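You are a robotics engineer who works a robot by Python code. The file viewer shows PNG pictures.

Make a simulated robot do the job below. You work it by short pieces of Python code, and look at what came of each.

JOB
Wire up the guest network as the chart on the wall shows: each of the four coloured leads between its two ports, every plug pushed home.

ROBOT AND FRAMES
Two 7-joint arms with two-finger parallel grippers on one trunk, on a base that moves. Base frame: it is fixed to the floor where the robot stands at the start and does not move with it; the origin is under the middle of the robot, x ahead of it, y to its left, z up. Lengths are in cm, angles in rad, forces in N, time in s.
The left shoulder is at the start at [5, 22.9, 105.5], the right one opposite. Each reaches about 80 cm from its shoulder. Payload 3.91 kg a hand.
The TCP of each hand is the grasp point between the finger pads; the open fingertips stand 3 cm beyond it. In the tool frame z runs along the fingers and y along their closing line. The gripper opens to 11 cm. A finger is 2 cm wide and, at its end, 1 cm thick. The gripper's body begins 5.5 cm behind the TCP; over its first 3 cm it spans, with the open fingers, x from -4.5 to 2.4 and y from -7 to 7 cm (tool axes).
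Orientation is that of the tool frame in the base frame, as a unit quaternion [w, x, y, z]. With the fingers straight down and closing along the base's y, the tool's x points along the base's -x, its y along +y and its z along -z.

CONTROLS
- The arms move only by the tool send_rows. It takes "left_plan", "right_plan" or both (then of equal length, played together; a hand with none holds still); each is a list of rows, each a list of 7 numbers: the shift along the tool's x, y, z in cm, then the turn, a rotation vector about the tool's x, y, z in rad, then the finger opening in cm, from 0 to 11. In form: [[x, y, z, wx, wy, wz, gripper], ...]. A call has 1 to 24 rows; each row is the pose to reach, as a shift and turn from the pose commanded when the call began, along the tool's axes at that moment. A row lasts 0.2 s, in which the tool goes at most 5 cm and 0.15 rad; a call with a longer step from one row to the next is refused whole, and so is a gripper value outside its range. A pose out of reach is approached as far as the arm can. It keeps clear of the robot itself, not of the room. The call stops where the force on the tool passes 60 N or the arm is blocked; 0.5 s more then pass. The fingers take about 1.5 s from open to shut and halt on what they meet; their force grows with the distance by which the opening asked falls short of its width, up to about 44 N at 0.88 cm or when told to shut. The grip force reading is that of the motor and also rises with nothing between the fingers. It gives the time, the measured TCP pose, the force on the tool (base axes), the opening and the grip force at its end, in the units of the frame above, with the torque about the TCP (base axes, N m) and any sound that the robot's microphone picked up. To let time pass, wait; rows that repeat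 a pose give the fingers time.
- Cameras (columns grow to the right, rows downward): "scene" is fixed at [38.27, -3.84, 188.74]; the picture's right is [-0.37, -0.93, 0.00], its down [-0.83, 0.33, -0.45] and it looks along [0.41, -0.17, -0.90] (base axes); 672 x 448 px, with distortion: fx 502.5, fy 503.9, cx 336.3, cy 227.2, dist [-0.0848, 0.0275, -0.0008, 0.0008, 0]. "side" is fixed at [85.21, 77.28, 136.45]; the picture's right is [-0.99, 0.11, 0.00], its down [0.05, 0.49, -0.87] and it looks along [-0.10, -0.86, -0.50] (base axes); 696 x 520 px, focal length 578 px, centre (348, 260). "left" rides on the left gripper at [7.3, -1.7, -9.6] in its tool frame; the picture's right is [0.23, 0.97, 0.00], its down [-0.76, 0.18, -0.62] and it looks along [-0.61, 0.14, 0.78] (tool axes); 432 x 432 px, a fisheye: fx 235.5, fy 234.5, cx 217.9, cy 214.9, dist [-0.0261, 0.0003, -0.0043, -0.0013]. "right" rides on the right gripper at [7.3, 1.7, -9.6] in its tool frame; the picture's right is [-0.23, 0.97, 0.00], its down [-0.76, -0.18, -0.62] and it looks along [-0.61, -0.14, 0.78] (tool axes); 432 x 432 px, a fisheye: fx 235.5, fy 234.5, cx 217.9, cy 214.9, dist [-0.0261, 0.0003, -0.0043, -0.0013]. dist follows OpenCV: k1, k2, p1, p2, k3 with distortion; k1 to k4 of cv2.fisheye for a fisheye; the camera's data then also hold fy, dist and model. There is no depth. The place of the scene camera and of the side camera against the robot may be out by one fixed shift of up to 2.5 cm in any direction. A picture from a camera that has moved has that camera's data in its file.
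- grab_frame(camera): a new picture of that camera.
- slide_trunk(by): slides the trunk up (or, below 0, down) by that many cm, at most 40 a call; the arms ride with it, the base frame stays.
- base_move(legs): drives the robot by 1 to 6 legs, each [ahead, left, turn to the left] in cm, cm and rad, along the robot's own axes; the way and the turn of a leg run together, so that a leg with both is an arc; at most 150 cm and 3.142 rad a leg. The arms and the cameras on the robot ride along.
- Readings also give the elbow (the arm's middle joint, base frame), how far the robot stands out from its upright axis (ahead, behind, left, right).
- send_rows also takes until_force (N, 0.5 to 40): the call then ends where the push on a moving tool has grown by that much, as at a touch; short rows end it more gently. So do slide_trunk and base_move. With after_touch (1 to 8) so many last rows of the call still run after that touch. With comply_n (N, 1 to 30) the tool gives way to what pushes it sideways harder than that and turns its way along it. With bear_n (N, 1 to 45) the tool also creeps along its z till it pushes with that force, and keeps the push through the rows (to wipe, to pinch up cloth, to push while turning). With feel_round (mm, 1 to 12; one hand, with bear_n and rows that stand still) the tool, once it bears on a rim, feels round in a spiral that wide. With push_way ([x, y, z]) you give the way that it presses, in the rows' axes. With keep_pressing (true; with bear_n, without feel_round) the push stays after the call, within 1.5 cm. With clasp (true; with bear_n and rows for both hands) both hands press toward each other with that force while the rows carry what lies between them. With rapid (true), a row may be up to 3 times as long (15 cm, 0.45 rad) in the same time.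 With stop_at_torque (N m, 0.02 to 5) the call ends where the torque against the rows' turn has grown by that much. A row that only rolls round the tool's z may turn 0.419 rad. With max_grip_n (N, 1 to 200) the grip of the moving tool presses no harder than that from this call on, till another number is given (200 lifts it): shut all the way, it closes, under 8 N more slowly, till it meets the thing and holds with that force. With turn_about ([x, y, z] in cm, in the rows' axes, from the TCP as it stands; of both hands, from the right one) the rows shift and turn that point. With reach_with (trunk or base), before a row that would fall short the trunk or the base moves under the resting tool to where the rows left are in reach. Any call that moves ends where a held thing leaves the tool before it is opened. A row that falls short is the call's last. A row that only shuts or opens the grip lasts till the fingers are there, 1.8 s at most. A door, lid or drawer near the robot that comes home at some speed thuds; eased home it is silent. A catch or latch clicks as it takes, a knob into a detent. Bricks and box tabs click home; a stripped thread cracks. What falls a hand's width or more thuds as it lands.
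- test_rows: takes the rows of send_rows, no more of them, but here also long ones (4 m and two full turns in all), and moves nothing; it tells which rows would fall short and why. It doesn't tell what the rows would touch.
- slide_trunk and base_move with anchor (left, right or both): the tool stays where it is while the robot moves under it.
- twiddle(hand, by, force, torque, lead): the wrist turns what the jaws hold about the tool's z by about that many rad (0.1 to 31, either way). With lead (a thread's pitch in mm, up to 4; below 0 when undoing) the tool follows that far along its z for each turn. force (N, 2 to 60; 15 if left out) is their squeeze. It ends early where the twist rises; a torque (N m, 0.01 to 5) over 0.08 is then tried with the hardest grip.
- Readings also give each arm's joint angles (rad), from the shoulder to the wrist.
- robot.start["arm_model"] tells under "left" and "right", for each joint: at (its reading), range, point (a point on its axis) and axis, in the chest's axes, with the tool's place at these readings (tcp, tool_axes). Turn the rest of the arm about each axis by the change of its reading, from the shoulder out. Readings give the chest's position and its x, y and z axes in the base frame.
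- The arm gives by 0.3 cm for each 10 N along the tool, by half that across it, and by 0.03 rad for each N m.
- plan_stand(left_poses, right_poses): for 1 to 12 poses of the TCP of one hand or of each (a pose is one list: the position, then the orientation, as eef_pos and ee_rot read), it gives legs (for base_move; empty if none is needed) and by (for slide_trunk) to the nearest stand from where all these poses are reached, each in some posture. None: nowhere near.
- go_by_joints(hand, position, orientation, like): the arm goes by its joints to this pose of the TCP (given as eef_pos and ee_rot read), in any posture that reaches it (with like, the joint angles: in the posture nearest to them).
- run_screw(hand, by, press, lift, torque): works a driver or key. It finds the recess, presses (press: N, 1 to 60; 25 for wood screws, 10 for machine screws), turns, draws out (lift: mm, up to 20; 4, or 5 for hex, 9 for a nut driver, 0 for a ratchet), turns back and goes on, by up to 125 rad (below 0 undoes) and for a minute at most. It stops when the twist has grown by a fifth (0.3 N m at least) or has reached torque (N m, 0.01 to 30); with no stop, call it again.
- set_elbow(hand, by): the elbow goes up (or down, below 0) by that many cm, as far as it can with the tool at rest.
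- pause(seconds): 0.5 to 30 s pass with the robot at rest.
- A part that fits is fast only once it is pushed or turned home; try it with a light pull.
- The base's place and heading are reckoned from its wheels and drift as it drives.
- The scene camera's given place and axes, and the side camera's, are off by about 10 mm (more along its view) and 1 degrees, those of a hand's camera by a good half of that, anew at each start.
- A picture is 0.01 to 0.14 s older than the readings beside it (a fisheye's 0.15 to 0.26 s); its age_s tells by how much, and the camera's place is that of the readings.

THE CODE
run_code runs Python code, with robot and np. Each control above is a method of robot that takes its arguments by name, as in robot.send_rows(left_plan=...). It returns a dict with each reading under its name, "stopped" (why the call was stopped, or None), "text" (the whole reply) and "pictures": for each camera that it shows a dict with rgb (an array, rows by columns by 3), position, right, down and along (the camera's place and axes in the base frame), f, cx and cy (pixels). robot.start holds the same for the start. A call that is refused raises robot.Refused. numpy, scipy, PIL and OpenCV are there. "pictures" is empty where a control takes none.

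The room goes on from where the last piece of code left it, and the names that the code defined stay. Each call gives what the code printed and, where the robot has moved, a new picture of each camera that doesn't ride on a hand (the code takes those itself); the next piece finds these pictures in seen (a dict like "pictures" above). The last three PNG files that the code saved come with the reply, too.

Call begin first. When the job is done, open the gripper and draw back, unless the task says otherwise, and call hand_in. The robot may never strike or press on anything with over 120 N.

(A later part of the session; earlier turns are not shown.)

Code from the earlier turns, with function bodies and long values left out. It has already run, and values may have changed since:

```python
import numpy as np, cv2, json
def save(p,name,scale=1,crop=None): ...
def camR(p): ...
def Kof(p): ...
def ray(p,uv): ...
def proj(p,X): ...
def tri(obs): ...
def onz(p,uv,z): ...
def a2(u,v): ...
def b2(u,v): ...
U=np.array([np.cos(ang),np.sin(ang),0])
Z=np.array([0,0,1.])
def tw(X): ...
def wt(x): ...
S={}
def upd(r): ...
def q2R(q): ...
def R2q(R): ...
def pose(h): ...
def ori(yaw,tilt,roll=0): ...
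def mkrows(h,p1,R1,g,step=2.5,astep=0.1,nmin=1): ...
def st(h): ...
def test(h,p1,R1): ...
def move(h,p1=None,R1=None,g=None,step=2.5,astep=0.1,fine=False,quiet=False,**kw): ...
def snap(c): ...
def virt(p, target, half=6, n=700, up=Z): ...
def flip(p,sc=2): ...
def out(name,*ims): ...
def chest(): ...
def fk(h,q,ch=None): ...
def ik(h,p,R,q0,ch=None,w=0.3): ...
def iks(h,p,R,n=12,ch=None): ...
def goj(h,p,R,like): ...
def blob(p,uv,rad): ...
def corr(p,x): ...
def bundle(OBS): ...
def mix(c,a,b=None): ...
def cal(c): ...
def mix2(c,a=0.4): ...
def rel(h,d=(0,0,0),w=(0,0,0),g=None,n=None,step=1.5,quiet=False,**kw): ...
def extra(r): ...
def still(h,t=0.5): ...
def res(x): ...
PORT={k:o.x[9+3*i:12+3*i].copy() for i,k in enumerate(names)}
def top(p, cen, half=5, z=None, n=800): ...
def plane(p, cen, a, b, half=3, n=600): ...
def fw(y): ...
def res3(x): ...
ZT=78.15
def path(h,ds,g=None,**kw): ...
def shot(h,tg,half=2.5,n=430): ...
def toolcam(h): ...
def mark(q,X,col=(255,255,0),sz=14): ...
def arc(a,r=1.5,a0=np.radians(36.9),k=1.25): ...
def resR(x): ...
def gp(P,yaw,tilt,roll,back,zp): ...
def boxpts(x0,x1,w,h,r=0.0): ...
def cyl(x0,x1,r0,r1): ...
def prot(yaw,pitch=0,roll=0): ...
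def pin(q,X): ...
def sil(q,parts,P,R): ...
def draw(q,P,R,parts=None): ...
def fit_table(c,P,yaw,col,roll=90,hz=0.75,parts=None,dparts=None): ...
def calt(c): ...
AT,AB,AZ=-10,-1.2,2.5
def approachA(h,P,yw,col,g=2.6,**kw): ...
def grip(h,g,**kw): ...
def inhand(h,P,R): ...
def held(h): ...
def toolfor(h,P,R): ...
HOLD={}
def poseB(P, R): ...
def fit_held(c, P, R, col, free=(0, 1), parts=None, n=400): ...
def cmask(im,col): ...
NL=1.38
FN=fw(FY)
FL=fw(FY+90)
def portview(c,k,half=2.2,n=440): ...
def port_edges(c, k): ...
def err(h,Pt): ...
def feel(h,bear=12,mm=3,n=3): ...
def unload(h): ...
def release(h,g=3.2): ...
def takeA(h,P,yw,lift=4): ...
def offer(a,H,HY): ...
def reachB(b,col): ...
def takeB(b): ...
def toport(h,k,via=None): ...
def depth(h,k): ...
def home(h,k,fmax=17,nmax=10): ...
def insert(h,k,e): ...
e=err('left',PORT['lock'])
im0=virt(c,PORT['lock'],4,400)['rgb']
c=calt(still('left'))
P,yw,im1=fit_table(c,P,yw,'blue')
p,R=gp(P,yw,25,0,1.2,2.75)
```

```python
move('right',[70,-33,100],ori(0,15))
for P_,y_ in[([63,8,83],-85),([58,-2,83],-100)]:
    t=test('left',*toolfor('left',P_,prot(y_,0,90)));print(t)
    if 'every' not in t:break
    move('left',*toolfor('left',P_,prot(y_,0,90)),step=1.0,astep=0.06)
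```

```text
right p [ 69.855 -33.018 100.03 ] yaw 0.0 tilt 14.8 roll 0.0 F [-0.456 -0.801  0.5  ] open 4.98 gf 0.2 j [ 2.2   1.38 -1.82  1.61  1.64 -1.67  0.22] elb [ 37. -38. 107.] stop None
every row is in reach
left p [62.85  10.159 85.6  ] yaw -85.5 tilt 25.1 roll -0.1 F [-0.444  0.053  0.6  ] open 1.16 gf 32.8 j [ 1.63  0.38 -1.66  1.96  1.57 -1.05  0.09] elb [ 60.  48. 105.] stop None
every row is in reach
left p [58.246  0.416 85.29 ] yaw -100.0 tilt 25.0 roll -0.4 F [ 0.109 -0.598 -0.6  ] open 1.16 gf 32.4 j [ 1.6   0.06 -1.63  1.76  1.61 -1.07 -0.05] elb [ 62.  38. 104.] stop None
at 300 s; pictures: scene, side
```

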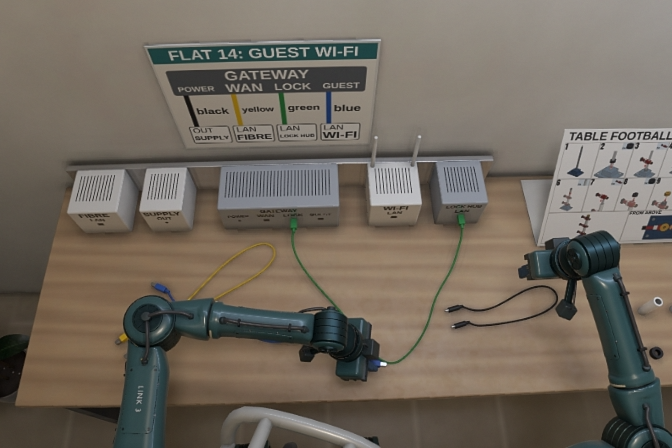

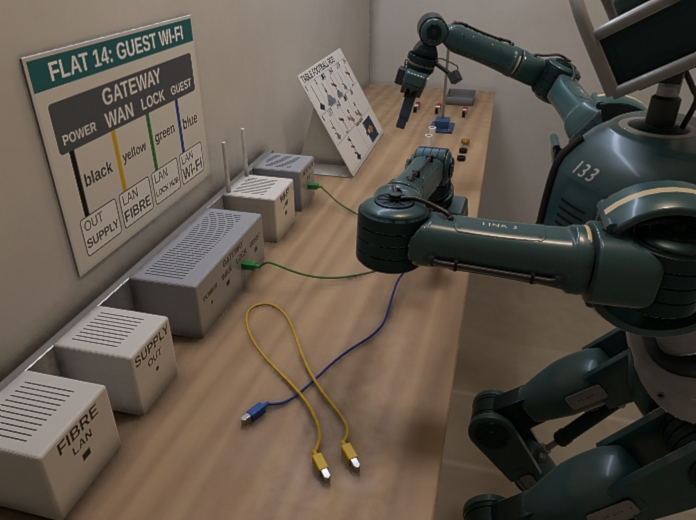

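```python
for P_,y_ in[([57,-9,83],-100),([57,-16,83],-100)]:
    t=test('left',*toolfor('left',P_,prot(y_,0,90)));print(t)
    if 'every' not in t:break
    move('left',*toolfor('left',P_,prot(y_,0,90)),step=0.6,astep=0.06)
```

```text
every row is in reach
left p [57.621 -6.802 85.36 ] yaw -100.0 tilt 24.8 roll 0.2 F [ 0.166  1.016 -1.1  ] open 1.16 gf 33.2 j [ 1.6  -0.18 -1.62  1.53  1.62 -1.08 -0.05] elb [ 61.  31. 104.] stop None
every row is in reach
left p [ 57.187 -13.749  85.52 ] yaw -100.0 tilt 25.3 roll 0.1 F [-0.316 -0.007 -0.5  ] open 1.16 gf 32.5 j [ 1.58 -0.41 -1.61  1.23  1.65 -1.09 -0.13] elb [ 59.  24. 104.] stop None
at 305 s; pictures: scene, side
```

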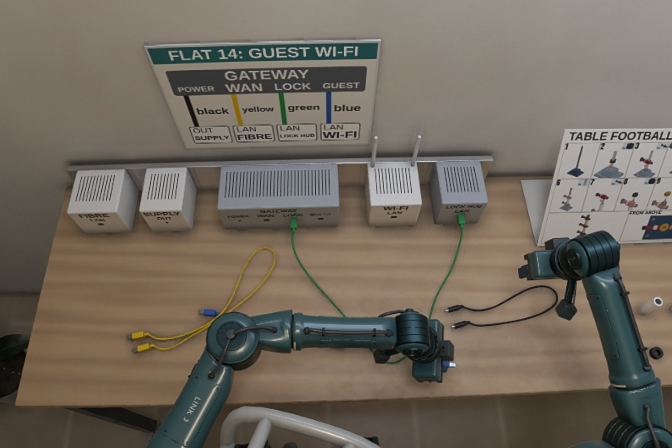

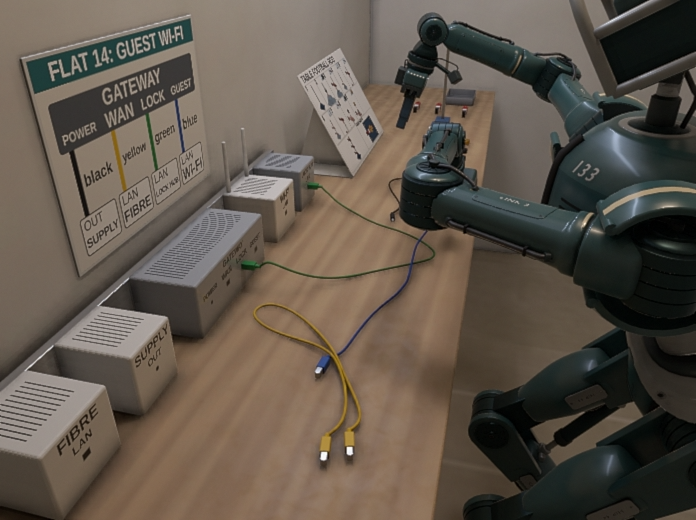

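```python
move('left',*toolfor('left',[66,-12,83],prot(-75,0,90)),step=1.2,astep=0.06,quiet=True)
move('left',*toolfor('left',[73,-6,81],prot(-55,0,90)),step=1.2,astep=0.06)
move('left',*toolfor('left',[73,-6,ZT+0.78],prot(-55,0,90)),step=0.3,until_force=3)
grip('left',3)
rel('left',Z*6,step=1.5,quiet=True)
move('left',[68,15,90],ori(-50,15),quiet=True)
move('left',[70,38,87],ori(-20,5),g=6)
c=cal(still('left'));out('a.png',flip(c,700/432),top(c,[70,37,ZT+0.4],9,n=700))
```

```text
left p [71.835 -4.156 83.13 ] yaw -54.8 tilt 24.8 roll 0.0 F [ 1.246 -0.508 -0.1  ] open 1.16 gf 32.9 j [ 1.64 -0.16 -1.75  1.28  1.48 -1.02  0.54] elb [ 61.  32. 105.] stop None
left p [71.628 -4.379 81.59 ] yaw -54.8 tilt 24.9 roll 0.1 F [0.188 0.068 0.   ] open 1.16 gf 32.8 j [ 1.61 -0.18 -1.78  1.27  1.45 -1.    0.55] elb [ 61.  32. 104.] stop None
left p [71.619 -4.382 81.59 ] yaw -54.8 tilt 24.9 roll 0.1 F [-0.527  0.873 -0.2  ] open 2.97 gf 0.1 j [ 1.61 -0.18 -1.78  1.27  1.45 -1.    0.55] elb [ 61.  32. 104.] stop None
left p [69.89  37.982 87.19 ] yaw -19.8 tilt 5.2 roll -0.1 F [ 0.222 -0.026 -0.5  ] open 5.99 gf 0.0 j [ 1.85  0.93 -1.84  1.94  1.66 -1.4   0.64] elb [ 50.  62. 109.] stop None
at 318 s; pictures: scene, side, a.png
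```

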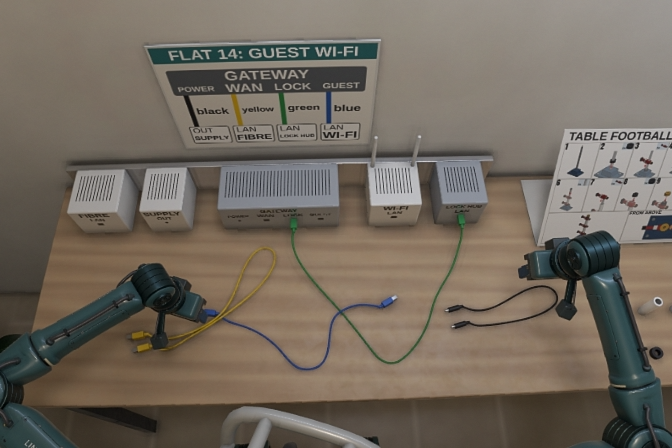

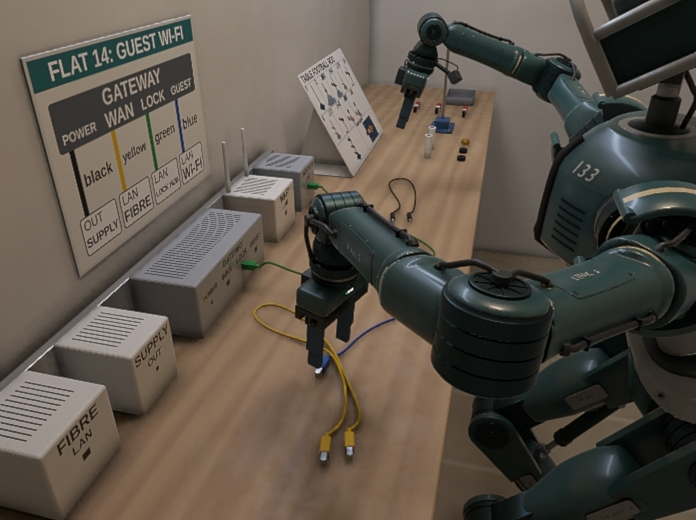

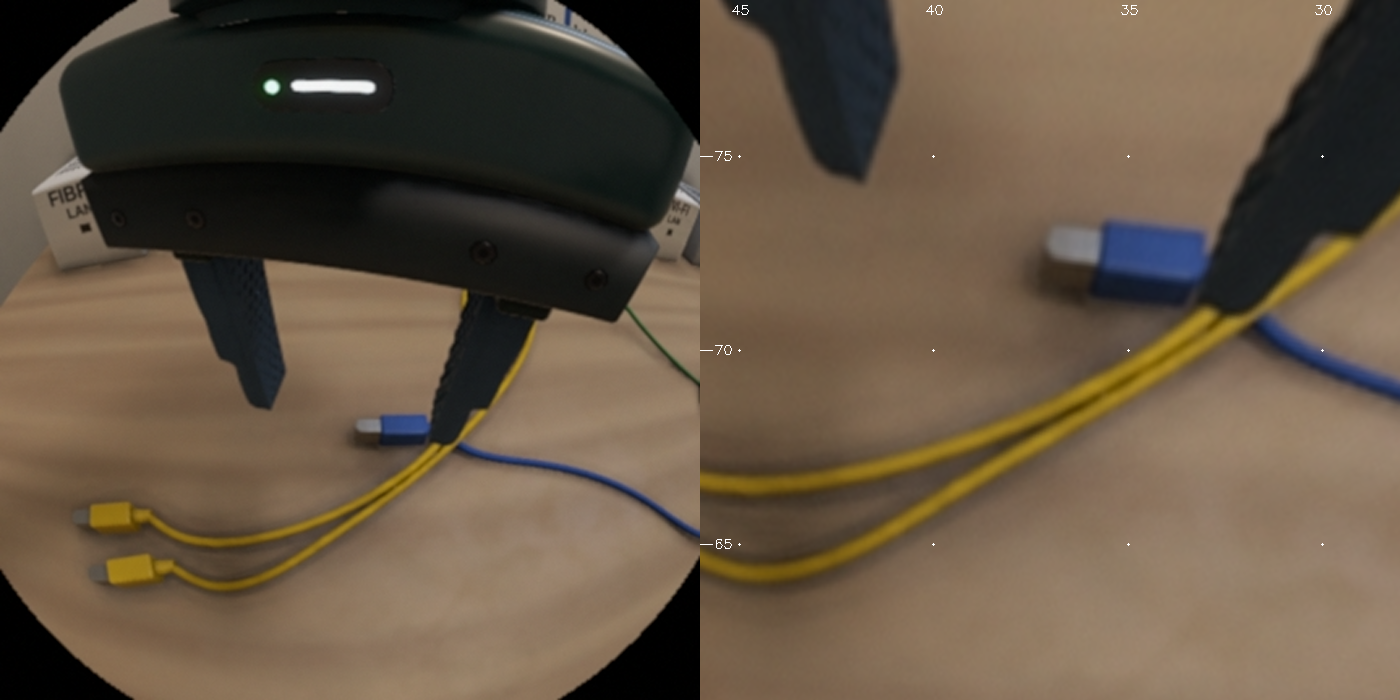

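```python
move('left',[67.7,37.0,84],ori(-60,0),g=2.6,fine=True)
move('left',[67.7,37.0,ZT+3.15],ori(-60,0),step=0.5,until_force=3)
grip('left',0,max_grip_n=10)
rel('left',Z*5,step=0.8)
c=cal(still('left'));out('a.png',flip(c,1.2))
```

```text
left p [67.809 37.032 83.88 ] yaw -59.8 tilt -0.1 roll 0.1 F [-0.519  0.557  0.5  ] open 2.65 gf 0.1 j [ 1.79  0.9  -1.86  1.96  1.65 -1.42 -0.01] elb [ 51.  61. 107.] stop None
left p [67.861 37.093 81.33 ] yaw -59.8 tilt -0.1 roll 0.1 F [ 0.169 -0.47  -1.5  ] open 2.65 gf 0.1 j [ 1.74  0.89 -1.88  1.95  1.6  -1.37 -0.  ] elb [ 51.  61. 107.] stop None
left p [67.838 37.011 81.37 ] yaw -59.8 tilt -0.2 roll 0.0 F [0.06  0.128 0.7  ] open 0.6 gf 28.1 j [ 1.74  0.89 -1.88  1.96  1.6  -1.37 -0.  ] elb [ 51.  61. 106.] stop None
left p [67.9   37.044 86.34 ] yaw -59.8 tilt -0.1 roll 0.1 F [-0.429 -0.579 -0.3  ] open 0.6 gf 28.5 j [ 1.83  0.9  -1.83  1.96  1.7  -1.46 -0.02] elb [ 51.  62. 108.] stop None
at 326 s; pictures: scene, side, a.png
```

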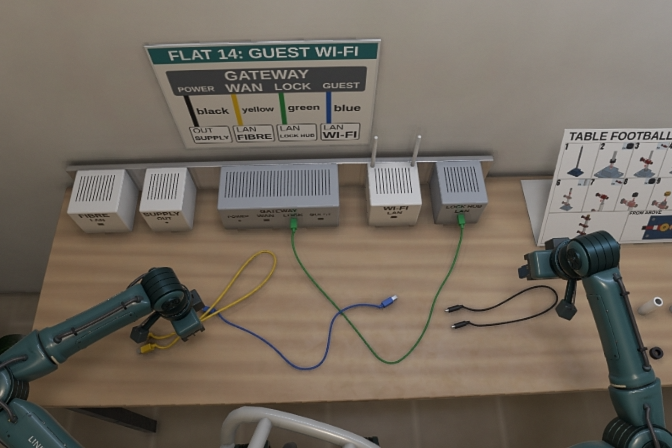

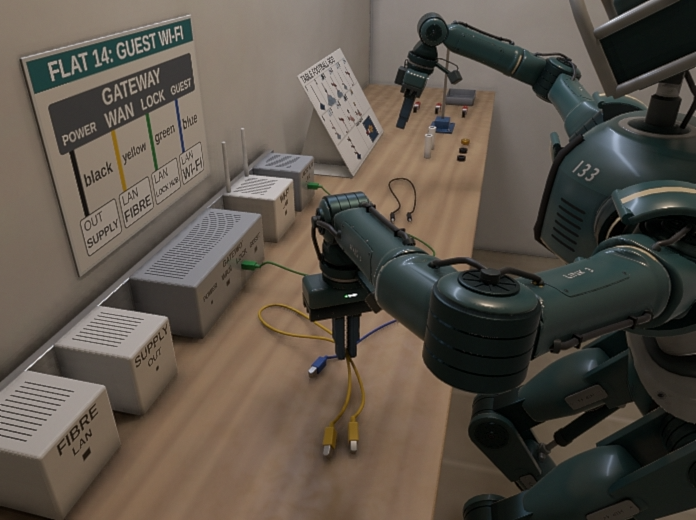

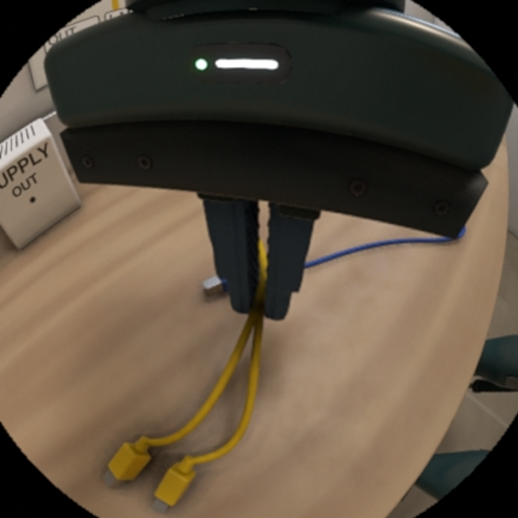

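```python
rel('left',[13,7,0],w=[0,0,-10],step=0.8)
rel('left',[0,0,-4.7],step=0.6,until_force=3)
grip('left',2.5)
rel('left',Z*7,step=1.2,quiet=True)
move('left',[70,52,98],ori(0,10))
```

```text
left p [80.834 44.075 86.31 ] yaw -69.9 tilt -0.1 roll 0.1 F [-0.719 -0.365 -0.4  ] open 0.6 gf 27.9 j [ 1.75  0.75 -1.82  1.32  1.73 -1.48 -0.67] elb [ 54.  58. 108.] stop None
left p [80.792 43.986 81.63 ] yaw -69.9 tilt -0.1 roll 0.1 F [-0.162  0.154 -1.   ] open 0.6 gf 27.6 j [ 1.67  0.74 -1.83  1.33  1.69 -1.4  -0.66] elb [ 54.  58. 105.] stop None
left p [80.849 43.975 81.62 ] yaw -69.9 tilt -0.1 roll 0.1 F [-0.444  0.053 -0.2  ] open 2.52 gf 0.0 j [ 1.66  0.74 -1.83  1.32  1.69 -1.4  -0.66] elb [ 55.  58. 105.] stop None
left p [70.005 52.2   97.77 ] yaw 0.1 tilt 9.9 roll 0.1 F [0.316 0.007 0.5  ] open 2.52 gf 0.1 j [ 2.11  1.22 -1.8   1.81  1.72 -1.66  0.58] elb [ 42.  67. 109.] stop None
at 339 s; pictures: scene, side
```

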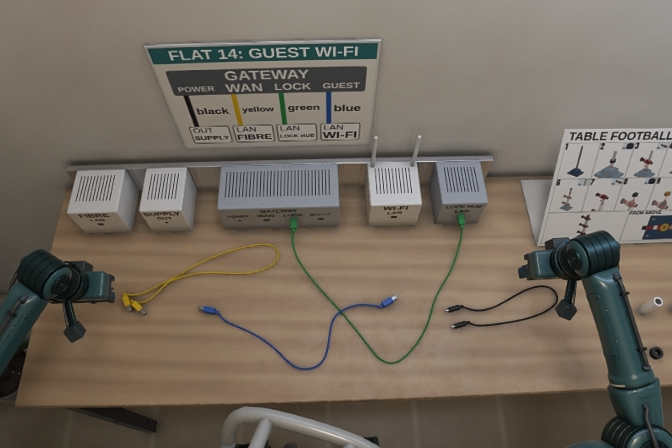

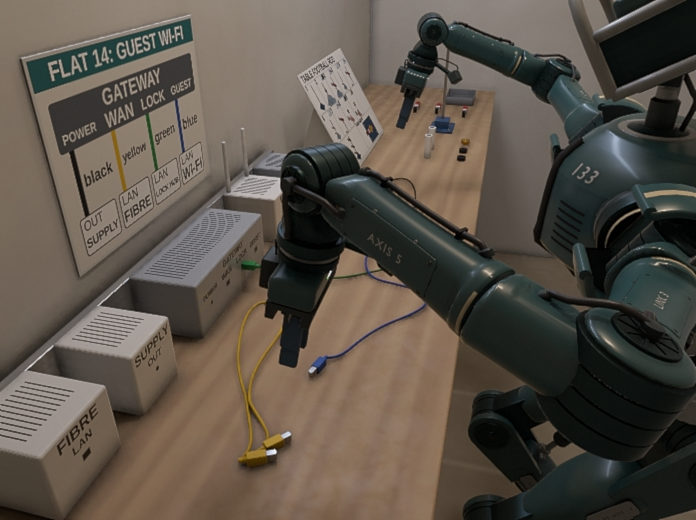

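```python
move('right',[68,-20,98],ori(0,15),quiet=True)
r=upd(robot.base_move(legs=[[0,-12,0]]));extra(r);print(chest())
def lookA(h,P,yw,col,**kw):
    P=np.array([P[0],P[1],ZT+.75]);p,R=gp(P,yw,AT,0,AB,AZ)
    t=test(h,p+Z*3.5,R);assert 'every row' in t,t
    move(h,p+Z*3.5,R,g=3.5,fine=True)
    c=calt(still(h));P,yw,im0=fit_table(c,P,yw,col,**kw);return P,yw,np.hstack([flip(c,400/432),im0])
move('left',[70,15,94],ori(-30,0),quiet=True)
P,yw,im=lookA('left',[73,-6],-55,'blue');out('a.png',im)
```

```text
(array([ 25.776,   3.648, 103.71 ]), array([[ 1.   ,  0.   ,  0.   ],
       [-0.   ,  1.   , -0.001],
       [ 0.   ,  0.001,  1.   ]]))
left p [73.986 -7.271 85.09 ] yaw -55.3 tilt -9.6 roll 0.3 F [ 0.087  0.35  -0.1  ] open 3.5 gf 0.0 j [ 1.68 -0.32 -1.8   0.77  1.85 -1.63  0.1 ] elb [ 60.  15. 106.] stop None
plug [73.027 -6.357 78.9  ] yaw -62.1 cost 0.03
at 348 s; pictures: scene, side, a.png
```

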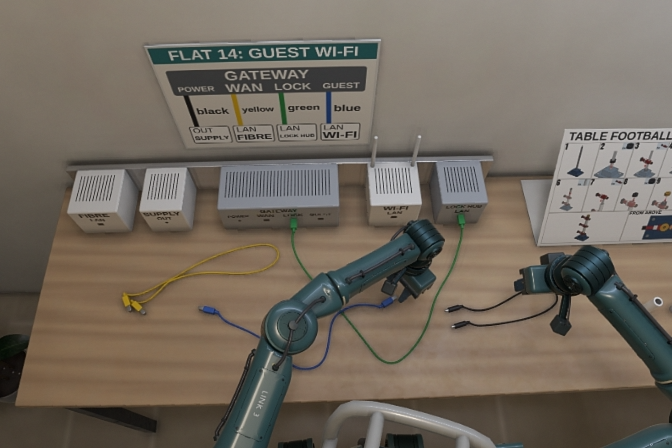

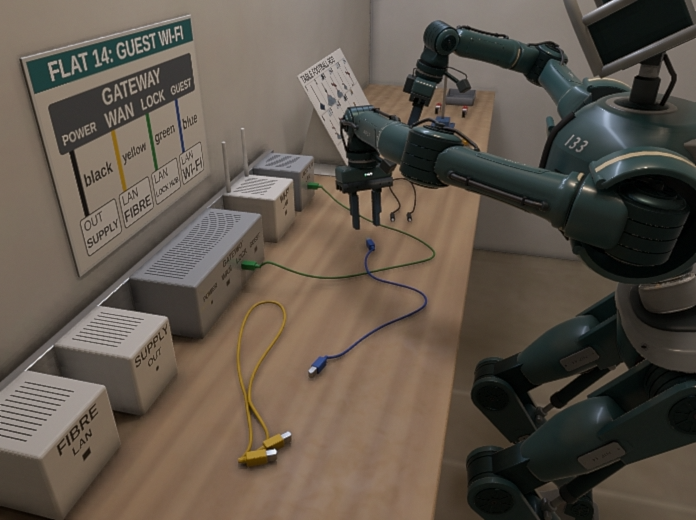

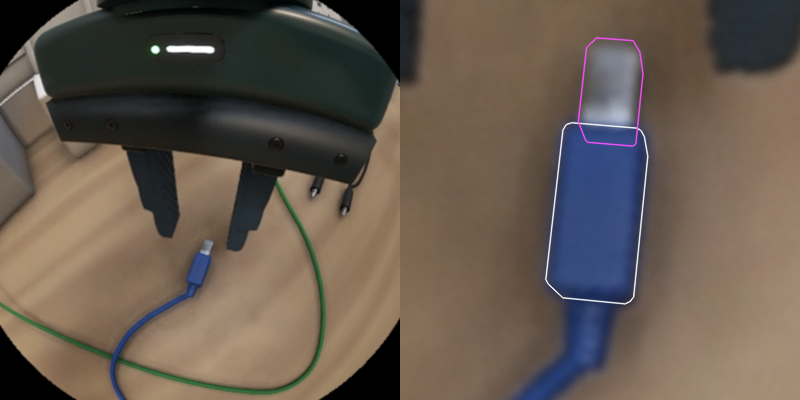

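```python
def approachA(h,P,yw,col,g=2.6,**kw):
    p,R=gp(P,yw,AT,0,AB,AZ)
    move(h,p+Z*1.2,R,g=g,step=1,quiet=True)
    c=calt(still(h));P,yw,im1=fit_table(c,P,yw,col,**kw);p,R=gp(P,yw,AT,0,AB,AZ)
    move(h,p,R,step=0.5,quiet=True)
    for i in range(3):
        c=calt(still(h));P,yw,im2=fit_table(c,P,yw,col,**kw);p,R=gp(P,yw,AT,0,AB,AZ)
        d=p-pose(h)[0];e=np.round([d@fw(yw),d@fw(yw+90),d[2]],2);print('left to go (fwd,left,up)',e)
        if abs(e[0])<0.13 and abs(e[1])<0.25 and abs(e[2])<0.2: break
        assert i<2
        rel(h,d*0.8,quiet=True)
    return P,yw,im2
P,yw,im=approachA('left',P,yw,'blue')
im1=takeA('left',P,yw)
offer('left',[75,3,89],0)
im2=reachB('right','blue');out('a.png',im,im2)
```

```text
plug [73.069 -6.452 78.9  ] yaw -61.9 cost 0.03
plug [73.112 -6.437 78.9  ] yaw -61.9 cost 0.03
left to go (fwd,left,up) [ 0.06 -0.12  0.12]
left p [73.963 -7.769 81.24 ] yaw -62.2 tilt -10.1 roll 0.3 F [ 0.922 -0.2    0.3  ] open 1.44 gf 0.0 j [ 1.61 -0.35 -1.83  0.74  1.79 -1.59 -0.02] elb [ 59.  14. 104.] stop None
left p [73.963 -7.769 81.24 ] yaw -62.2 tilt -10.1 roll 0.3 F [ 0.241  0.512 -0.1  ] open 0.69 gf 32.2 j [ 1.61 -0.35 -1.83  0.74  1.79 -1.59 -0.02] elb [ 59.  14. 104.] stop None
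left p [76.444  4.718 90.66 ] yaw -0.1 tilt -13.8 roll -45.0 F [ 0.068 -0.188 -0.4  ] open 0.69 gf 32.7 j [ 1.52  0.49 -1.48  1.37  2.19 -1.18  0.67] elb [ 59.  40. 103.] stop None
right p [69.915 -2.954 94.8  ] yaw -0.6 tilt 26.8 roll 44.8 F [ 0.045  0.76  -0.1  ] open 3.24 gf 0.1 j [ 1.88  0.91 -1.8   2.13  1.63 -0.65  1.4 ] elb [ 50. -43. 110.] stop None
fit shift [ 0.068 -0.119] cost 0.17
fit shift [0.104 0.038] cost 0.16
to go [-0.077 -0.022 -0.208]
at 368 s; pictures: scene, side, a.png
```

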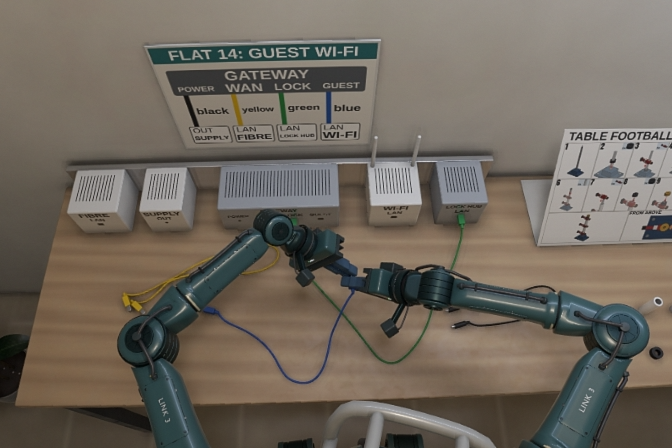

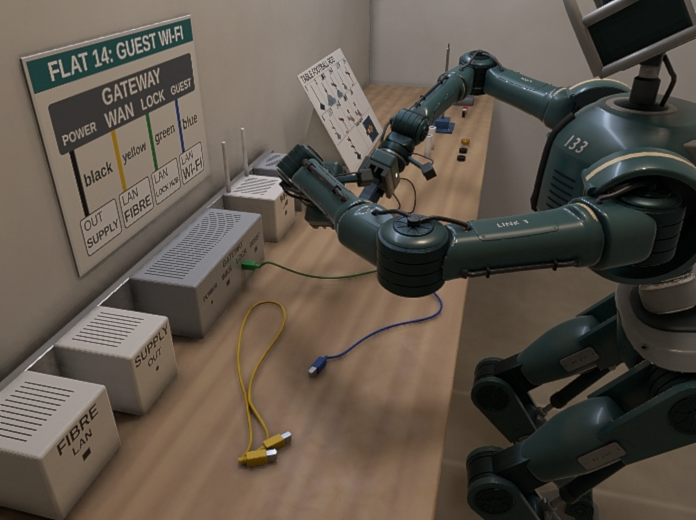

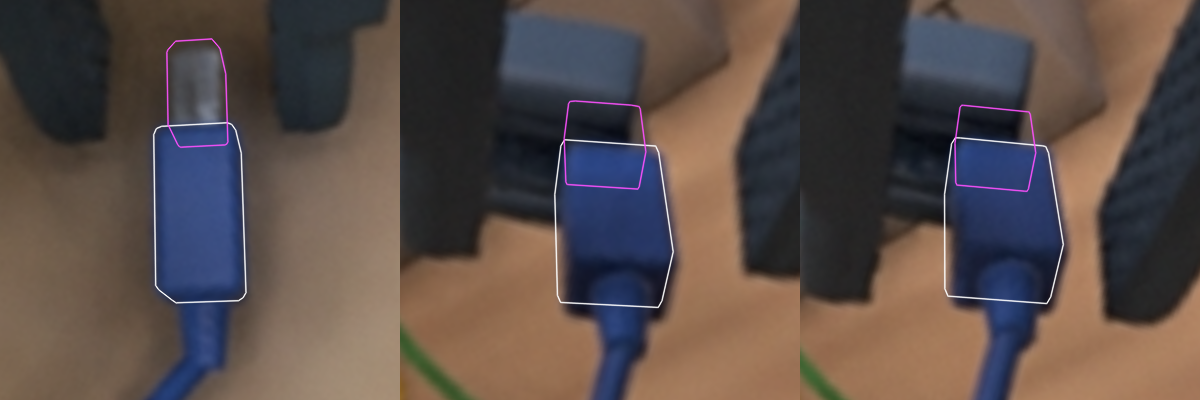

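```python
im=takeB('right')
move('left',[74,22,96],ori(0,0,-15),quiet=True);move('left',[70,32,96],ori(0,10),quiet=True)
e,im2=toport('right','wifi',[77,0,87]);out('a.png',im,im2)
```

```text
right p [72.766  1.557 90.43 ] yaw 0.4 tilt 27.9 roll 45.2 F [-0.135  0.376 -0.4  ] open 1.94 gf 0.0 j [ 1.79  0.73 -1.86  2.    1.46 -0.55  1.51] elb [ 55. -38. 108.] stop None
right p [72.742  1.537 90.42 ] yaw 0.2 tilt 27.7 roll 44.9 F [ 0.974 -2.413 -0.1  ] open 1.37 gf 43.9 j [ 1.79  0.73 -1.86  2.    1.45 -0.55  1.52] elb [ 55. -38. 108.] stop None
left p [76.325  4.781 90.6  ] yaw -0.5 tilt -13.2 roll -45.0 F [ 0.007 -0.316  0.2  ] open 2.49 gf 0.1 j [ 1.52  0.5  -1.48  1.38  2.19 -1.18  0.67] elb [ 59.  40. 102.] stop None
right p [86.489 -7.908 84.93 ] yaw -1.2 tilt 19.8 roll -0.2 F [-0.572  0.113  0.1  ] open 1.37 gf 43.6 j [ 1.81  0.37 -2.    1.32  1.58 -1.1   1.  ] elb [ 60. -28. 110.] stop None
port offset left 0.04 top -0.04 bottom -0.10
tip to port (fwd,left,up) [ 2.037 -0.46  -0.129] ypr [ 0.1  0.2 -0.2]
at 383 s; pictures: scene, side, a.png
```

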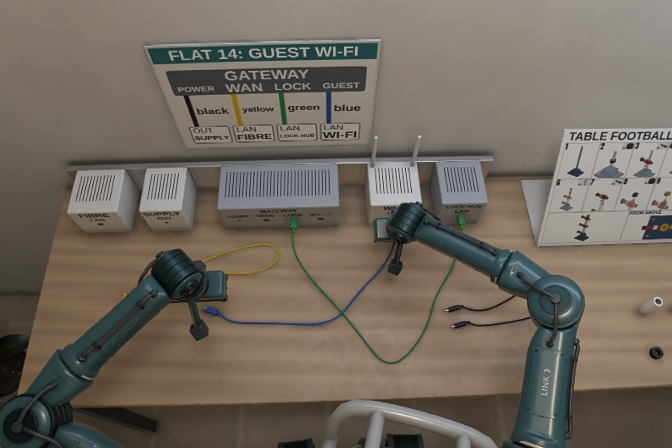

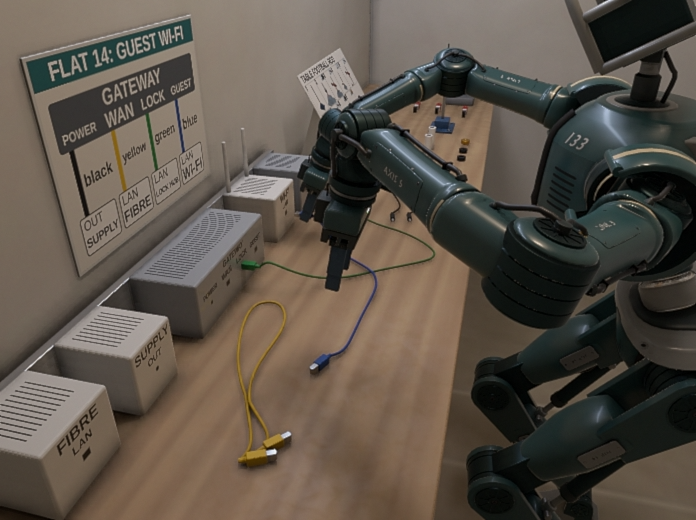

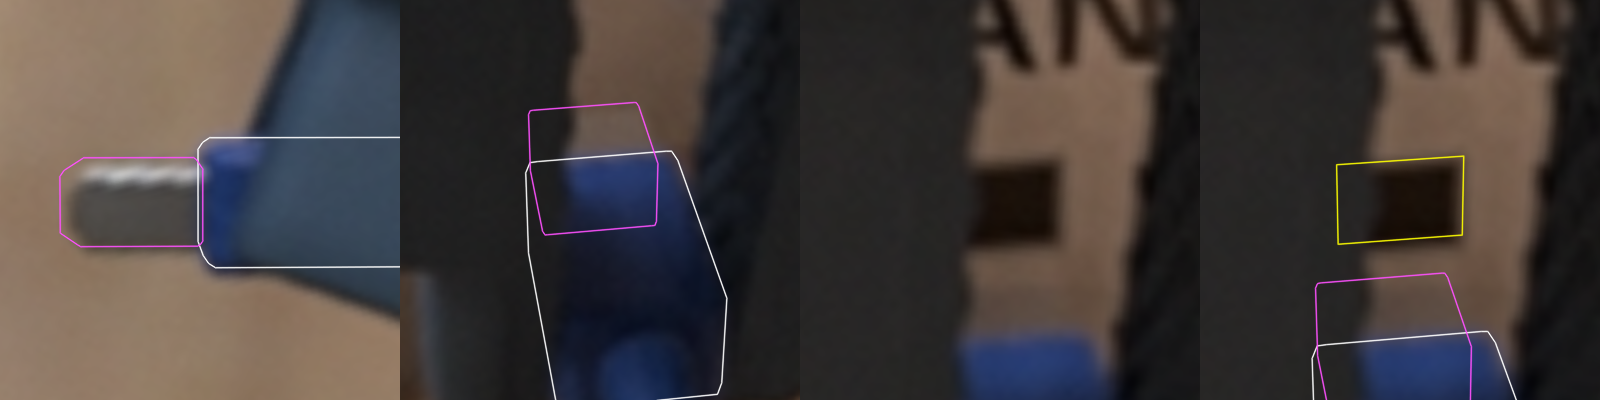

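```python
def plug(h,k,e,yawview=-25):
    r=insert(h,k,e);ok='snap' in r['text']
    if depth(h,k)>0.5: ok|=home(h,k)
    c=calt(still(h));err(h,PORT[k]);im=portview(c,k,2,400)
    if ok and depth(h,k)>1.05:
        release(h);rel(h,-FN*2,w=[0,0,yawview],g=8,quiet=True)
        im=np.hstack([im,virt(cal(still(h)),PORT[k],4,400)['rgb']])
    out('a.png',im);return ok
print(plug('right','wifi',e))
```

```text
>> the right tool went since the first touch: [0.52, -0.16, 0.12]
   >> heard: snap
   >> stopped in row 3 (right hand): it sank and bears again, or is held from two sides; the commanded pose is now the measured one
right p [89.967 -8.506 85.   ] yaw -1.6 tilt 17.2 roll -0.6 F [-0.478  0.147  0.   ] open 1.37 gf 43.9 j [ 1.74  0.28 -1.94  1.05  1.65 -1.17  0.81] elb [ 61. -26. 108.] stop stopped in row 3 (right hand): it sank and bears again, or is held from two sides; the commanded pose is now the measured one
depth 1.35
  depth 1.36 F [-5.2 -0.6  0.3]
  depth 1.36 F [-8.8 -0.5  1. ]
  depth 1.39 F [-11.   -1.4   1. ]
  depth 1.60 F [-12.8  -1.9  -0.4]
  depth 1.62 F [-16.9  -3.2   1. ]
  depth 1.62 F [-18.5  -1.9   1.3]
tip to port (fwd,left,up) [-1.619 -0.078 -0.018] ypr [-0.3  3.6 -0.8]
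F before opening [-5.548 -0.826 -0.7  ]
right p [90.144 -8.496 85.04 ] yaw -1.7 tilt 17.2 roll -0.7 F [0.267 0.734 0.   ] open 3.17 gf 0.0 j [ 1.73  0.27 -1.93  1.03  1.65 -1.18  0.79] elb [ 61. -26. 108.] stop None
right p [88.811 -8.306 89.34 ] yaw -1.7 tilt 17.2 roll -0.7 F [ 0.143 -0.693 -0.2  ] open 3.17 gf 0.0 j [ 1.81  0.31 -1.9   1.12  1.66 -1.25  0.83] elb [ 60. -27. 111.] stop None
True
at 413 s; pictures: scene, side, a.png
```

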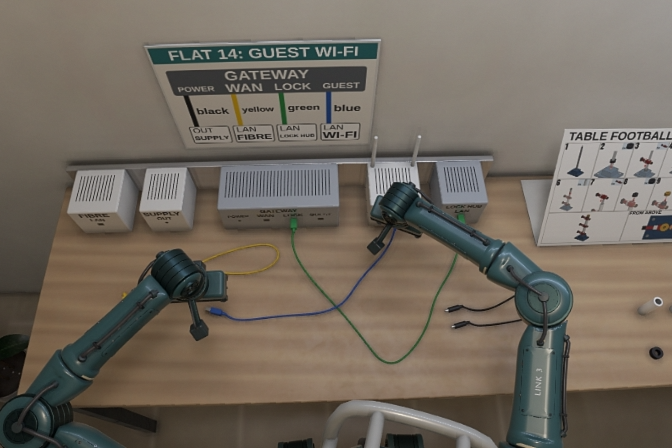

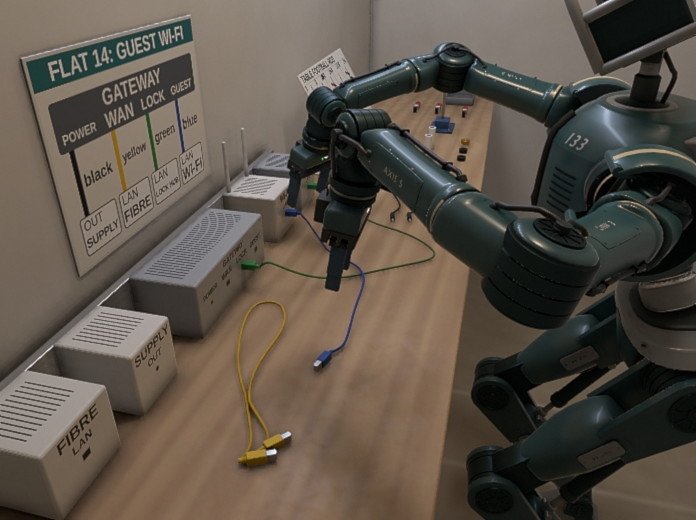

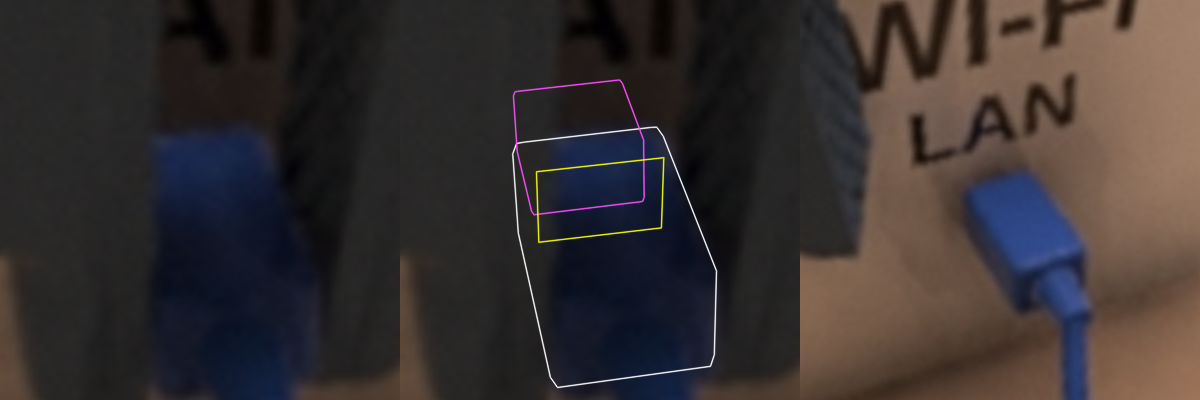

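```python
move('right',[72,-18,96],ori(0,15),g=3.2,quiet=True)
r=upd(robot.base_move(legs=[[0,9,0]]));extra(r);print(chest()[0])
move('left',[72,35,90],ori(50,0),quiet=True)
P,yw,im=lookA('left',[71.5,33.5],85,'blue');out('a.png',im)
```

```text
[ 25.739  12.381 104.04 ]
left p [71.788 35.126 84.82 ] yaw 84.8 tilt -9.9 roll 0.2 F [ 0.102 -0.282  0.   ] open 3.49 gf 0.1 j [ 1.7   0.94 -1.76  1.78  1.76 -1.36  2.29] elb [ 51.  59. 106.] stop None
plug [72.736 34.463 78.9  ] yaw 72.5 cost 0.03
at 422 s; pictures: scene, side, a.png
```

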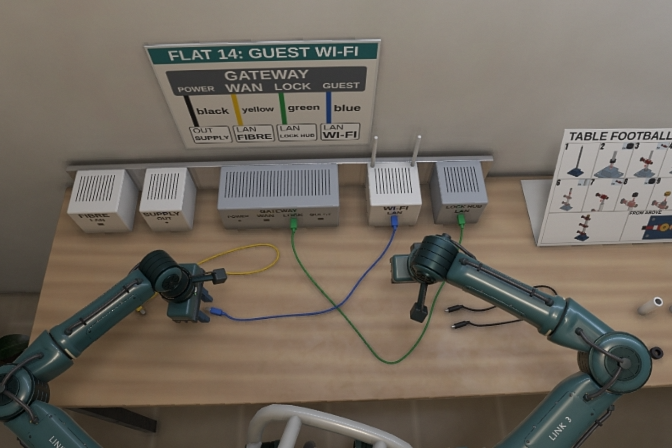

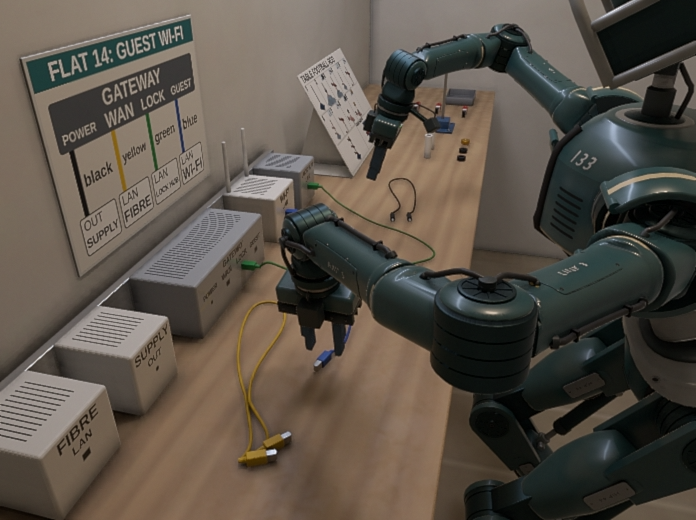

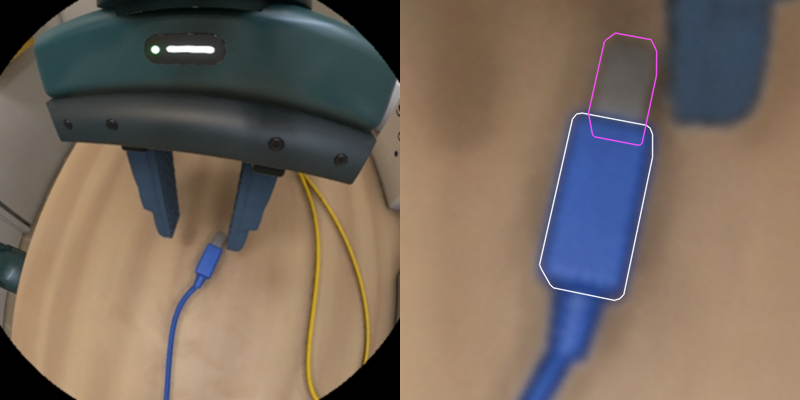

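```python
p,R=gp(P,yw,AT,0,AB,AZ);move('left',p+Z*3,R,quiet=True)
P,yw,im=approachA('left',P,yw,'blue')
im1=takeA('left',P,yw)
offer('left',[75,13,89],15)
im2=reachB('right','blue');out('a.png',im,im2)
```

```text
plug [72.67  34.472 78.9  ] yaw 72.1 cost 0.03
plug [72.832 34.41  78.9  ] yaw 72.2 cost 0.02
left to go (fwd,left,up) [-0.06 -0.04  0.04]
left p [73.32  36.039 81.32 ] yaw 72.1 tilt -10.1 roll -0.3 F [-0.613  0.523 -0.4  ] open 1.37 gf 0.0 j [ 1.62  0.9  -1.77  1.68  1.74 -1.33  1.99] elb [ 52.  58. 105.] stop None
left p [73.311 36.035 81.32 ] yaw 72.1 tilt -10.1 roll -0.3 F [-0.384  0.181  0.   ] open 0.69 gf 32.6 j [ 1.62  0.9  -1.77  1.68  1.74 -1.33  1.99] elb [ 52.  58. 105.] stop None
left p [76.179 15.175 90.77 ] yaw 14.9 tilt -14.1 roll -45.4 F [-0.169  0.47   0.2  ] open 0.69 gf 32.0 j [ 1.49  0.64 -1.44  1.59  2.02 -1.    1.  ] elb [ 57.  52. 102.] stop None
right p [71.835  6.216 95.   ] yaw 14.6 tilt 26.5 roll 44.7 F [-0.14  -0.794 -0.4  ] open 3.2 gf 0.1 j [ 1.75  0.86 -1.68  1.92  2.02 -0.78  0.8 ] elb [ 52. -33. 108.] stop None
fit shift [-0.025 -0.009] cost 0.15
fit shift [0.165 0.023] cost 0.15
to go [-0.023 -0.017 -0.038]
at 442 s; pictures: scene, side, a.png
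```

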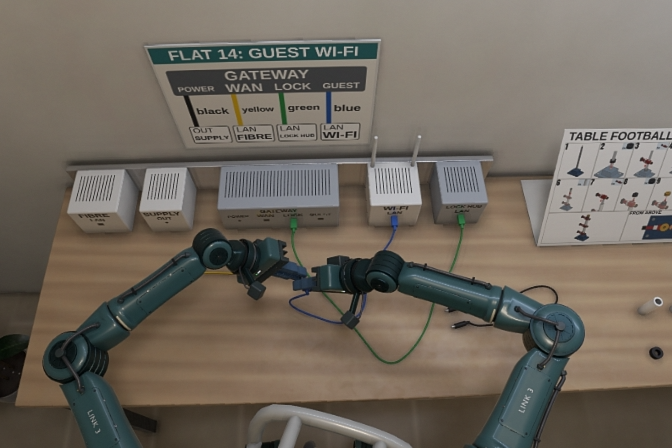

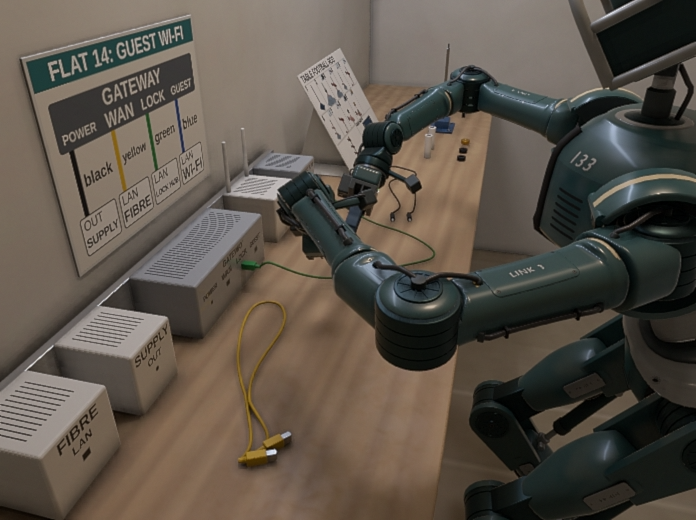

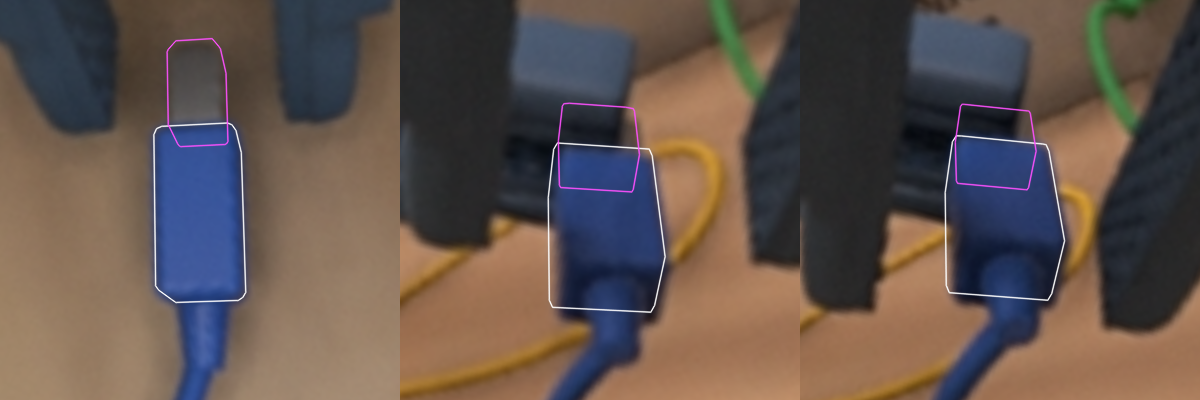

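```python
im=takeB('right')
move('left',[74,33,96],ori(10,0,-15),quiet=True);move('left',[70,42,96],ori(0,10),quiet=True)
e,im2=toport('right','guest',[77,10,87]);out('a.png',im,im2)
```

```text
right p [73.178 11.227 90.42 ] yaw 14.7 tilt 27.1 roll 44.6 F [ 0.222 -0.026  0.2  ] open 1.87 gf 0.1 j [ 1.7   0.68 -1.76  1.84  1.9  -0.63  0.88] elb [ 56. -29. 107.] stop None
right p [73.18 11.28 90.4 ] yaw 14.7 tilt 27.0 roll 44.4 F [-0.253 -1.366 -0.6  ] open 1.35 gf 43.6 j [ 1.7   0.68 -1.76  1.84  1.9  -0.63  0.89] elb [ 56. -29. 107.] stop None
left p [76.215 15.135 90.78 ] yaw 14.9 tilt -14.3 roll -45.3 F [ 0.403  0.357 -0.9  ] open 2.48 gf 0.0 j [ 1.48  0.64 -1.45  1.59  2.01 -1.    1.  ] elb [ 57.  52. 102.] stop None
right p [86.946  9.526 84.75 ] yaw -1.0 tilt 20.0 roll 0.2 F [-0.275 -0.418  0.2  ] open 1.35 gf 44.2 j [ 1.79  0.11 -2.04  1.14  1.66 -1.09  1.05] elb [ 61. -12. 110.] stop None
port offset left -0.05 top 0.18 bottom 0.18
tip to port (fwd,left,up) [ 1.926 -0.594  0.088] ypr [0.3 0.  0.2]
at 457 s; pictures: scene, side, a.png
```

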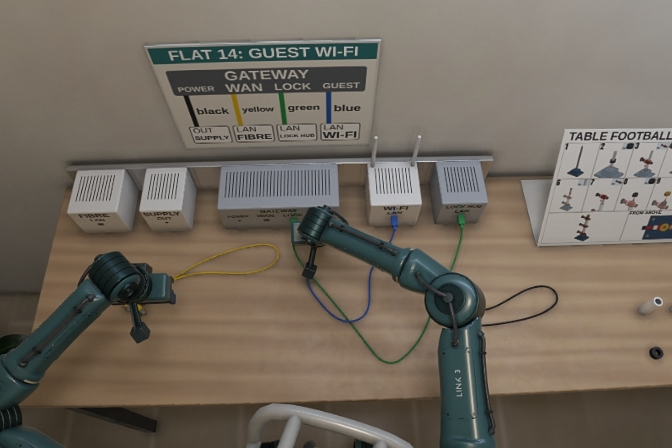

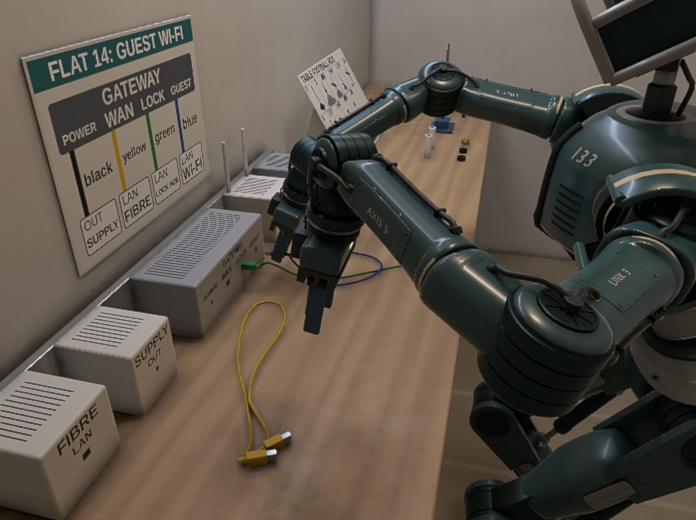

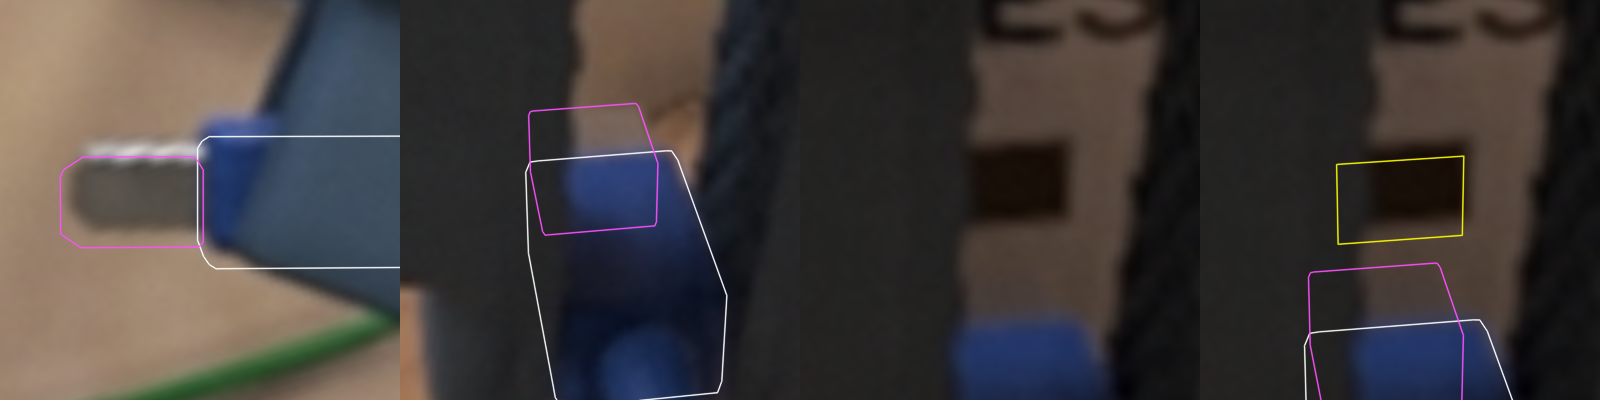

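```python
e[2]-=0.08
print(plug('right','guest',e,yawview=25))
```

```text
>> the right tool went since the first touch: [0.56, -0.23, 0.1]
   >> heard: snap
   >> stopped in row 3 (right hand): it sank and bears again, or is held from two sides; the commanded pose is now the measured one
right p [90.538  8.67  84.95 ] yaw -1.0 tilt 17.1 roll -0.1 F [-4.867 -1.538  0.3  ] open 1.35 gf 44.0 j [ 1.7   0.03 -1.95  0.82  1.71 -1.18  0.81] elb [ 62.  -9. 108.] stop stopped in row 3 (right hand): it sank and bears again, or is held from two sides; the commanded pose is now the measured one
depth 1.58
  depth 1.58 F [-6.  -1.7  0.4]
  depth 1.58 F [-8.6 -1.7  1.7]
  depth 1.61 F [-10.   -2.   -0.5]
  depth 1.57 F [-16.9  -3.1   2.6]
  depth 1.58 F [-20.5  -4.3   1.5]
tip to port (fwd,left,up) [-1.58   0.07   0.132] ypr [ 0.1  3.8 -0.4]
F before opening [-5.307 -0.314 -0.7  ]
right p [90.672  8.623 84.74 ] yaw -0.7 tilt 17.2 roll 0.1 F [-0.019 -0.538  0.2  ] open 3.17 gf 0.1 j [ 1.69  0.03 -1.94  0.81  1.7  -1.18  0.8 ] elb [ 61. -10. 108.] stop None
right p [89.334  8.471 89.16 ] yaw -0.8 tilt 17.2 roll 0.1 F [-0.301 -0.64   0.   ] open 3.17 gf 0.1 j [ 1.78  0.08 -1.91  0.92  1.7  -1.24  0.85] elb [ 61. -11. 110.] stop None
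True
at 481 s; pictures: scene, side, a.png
```

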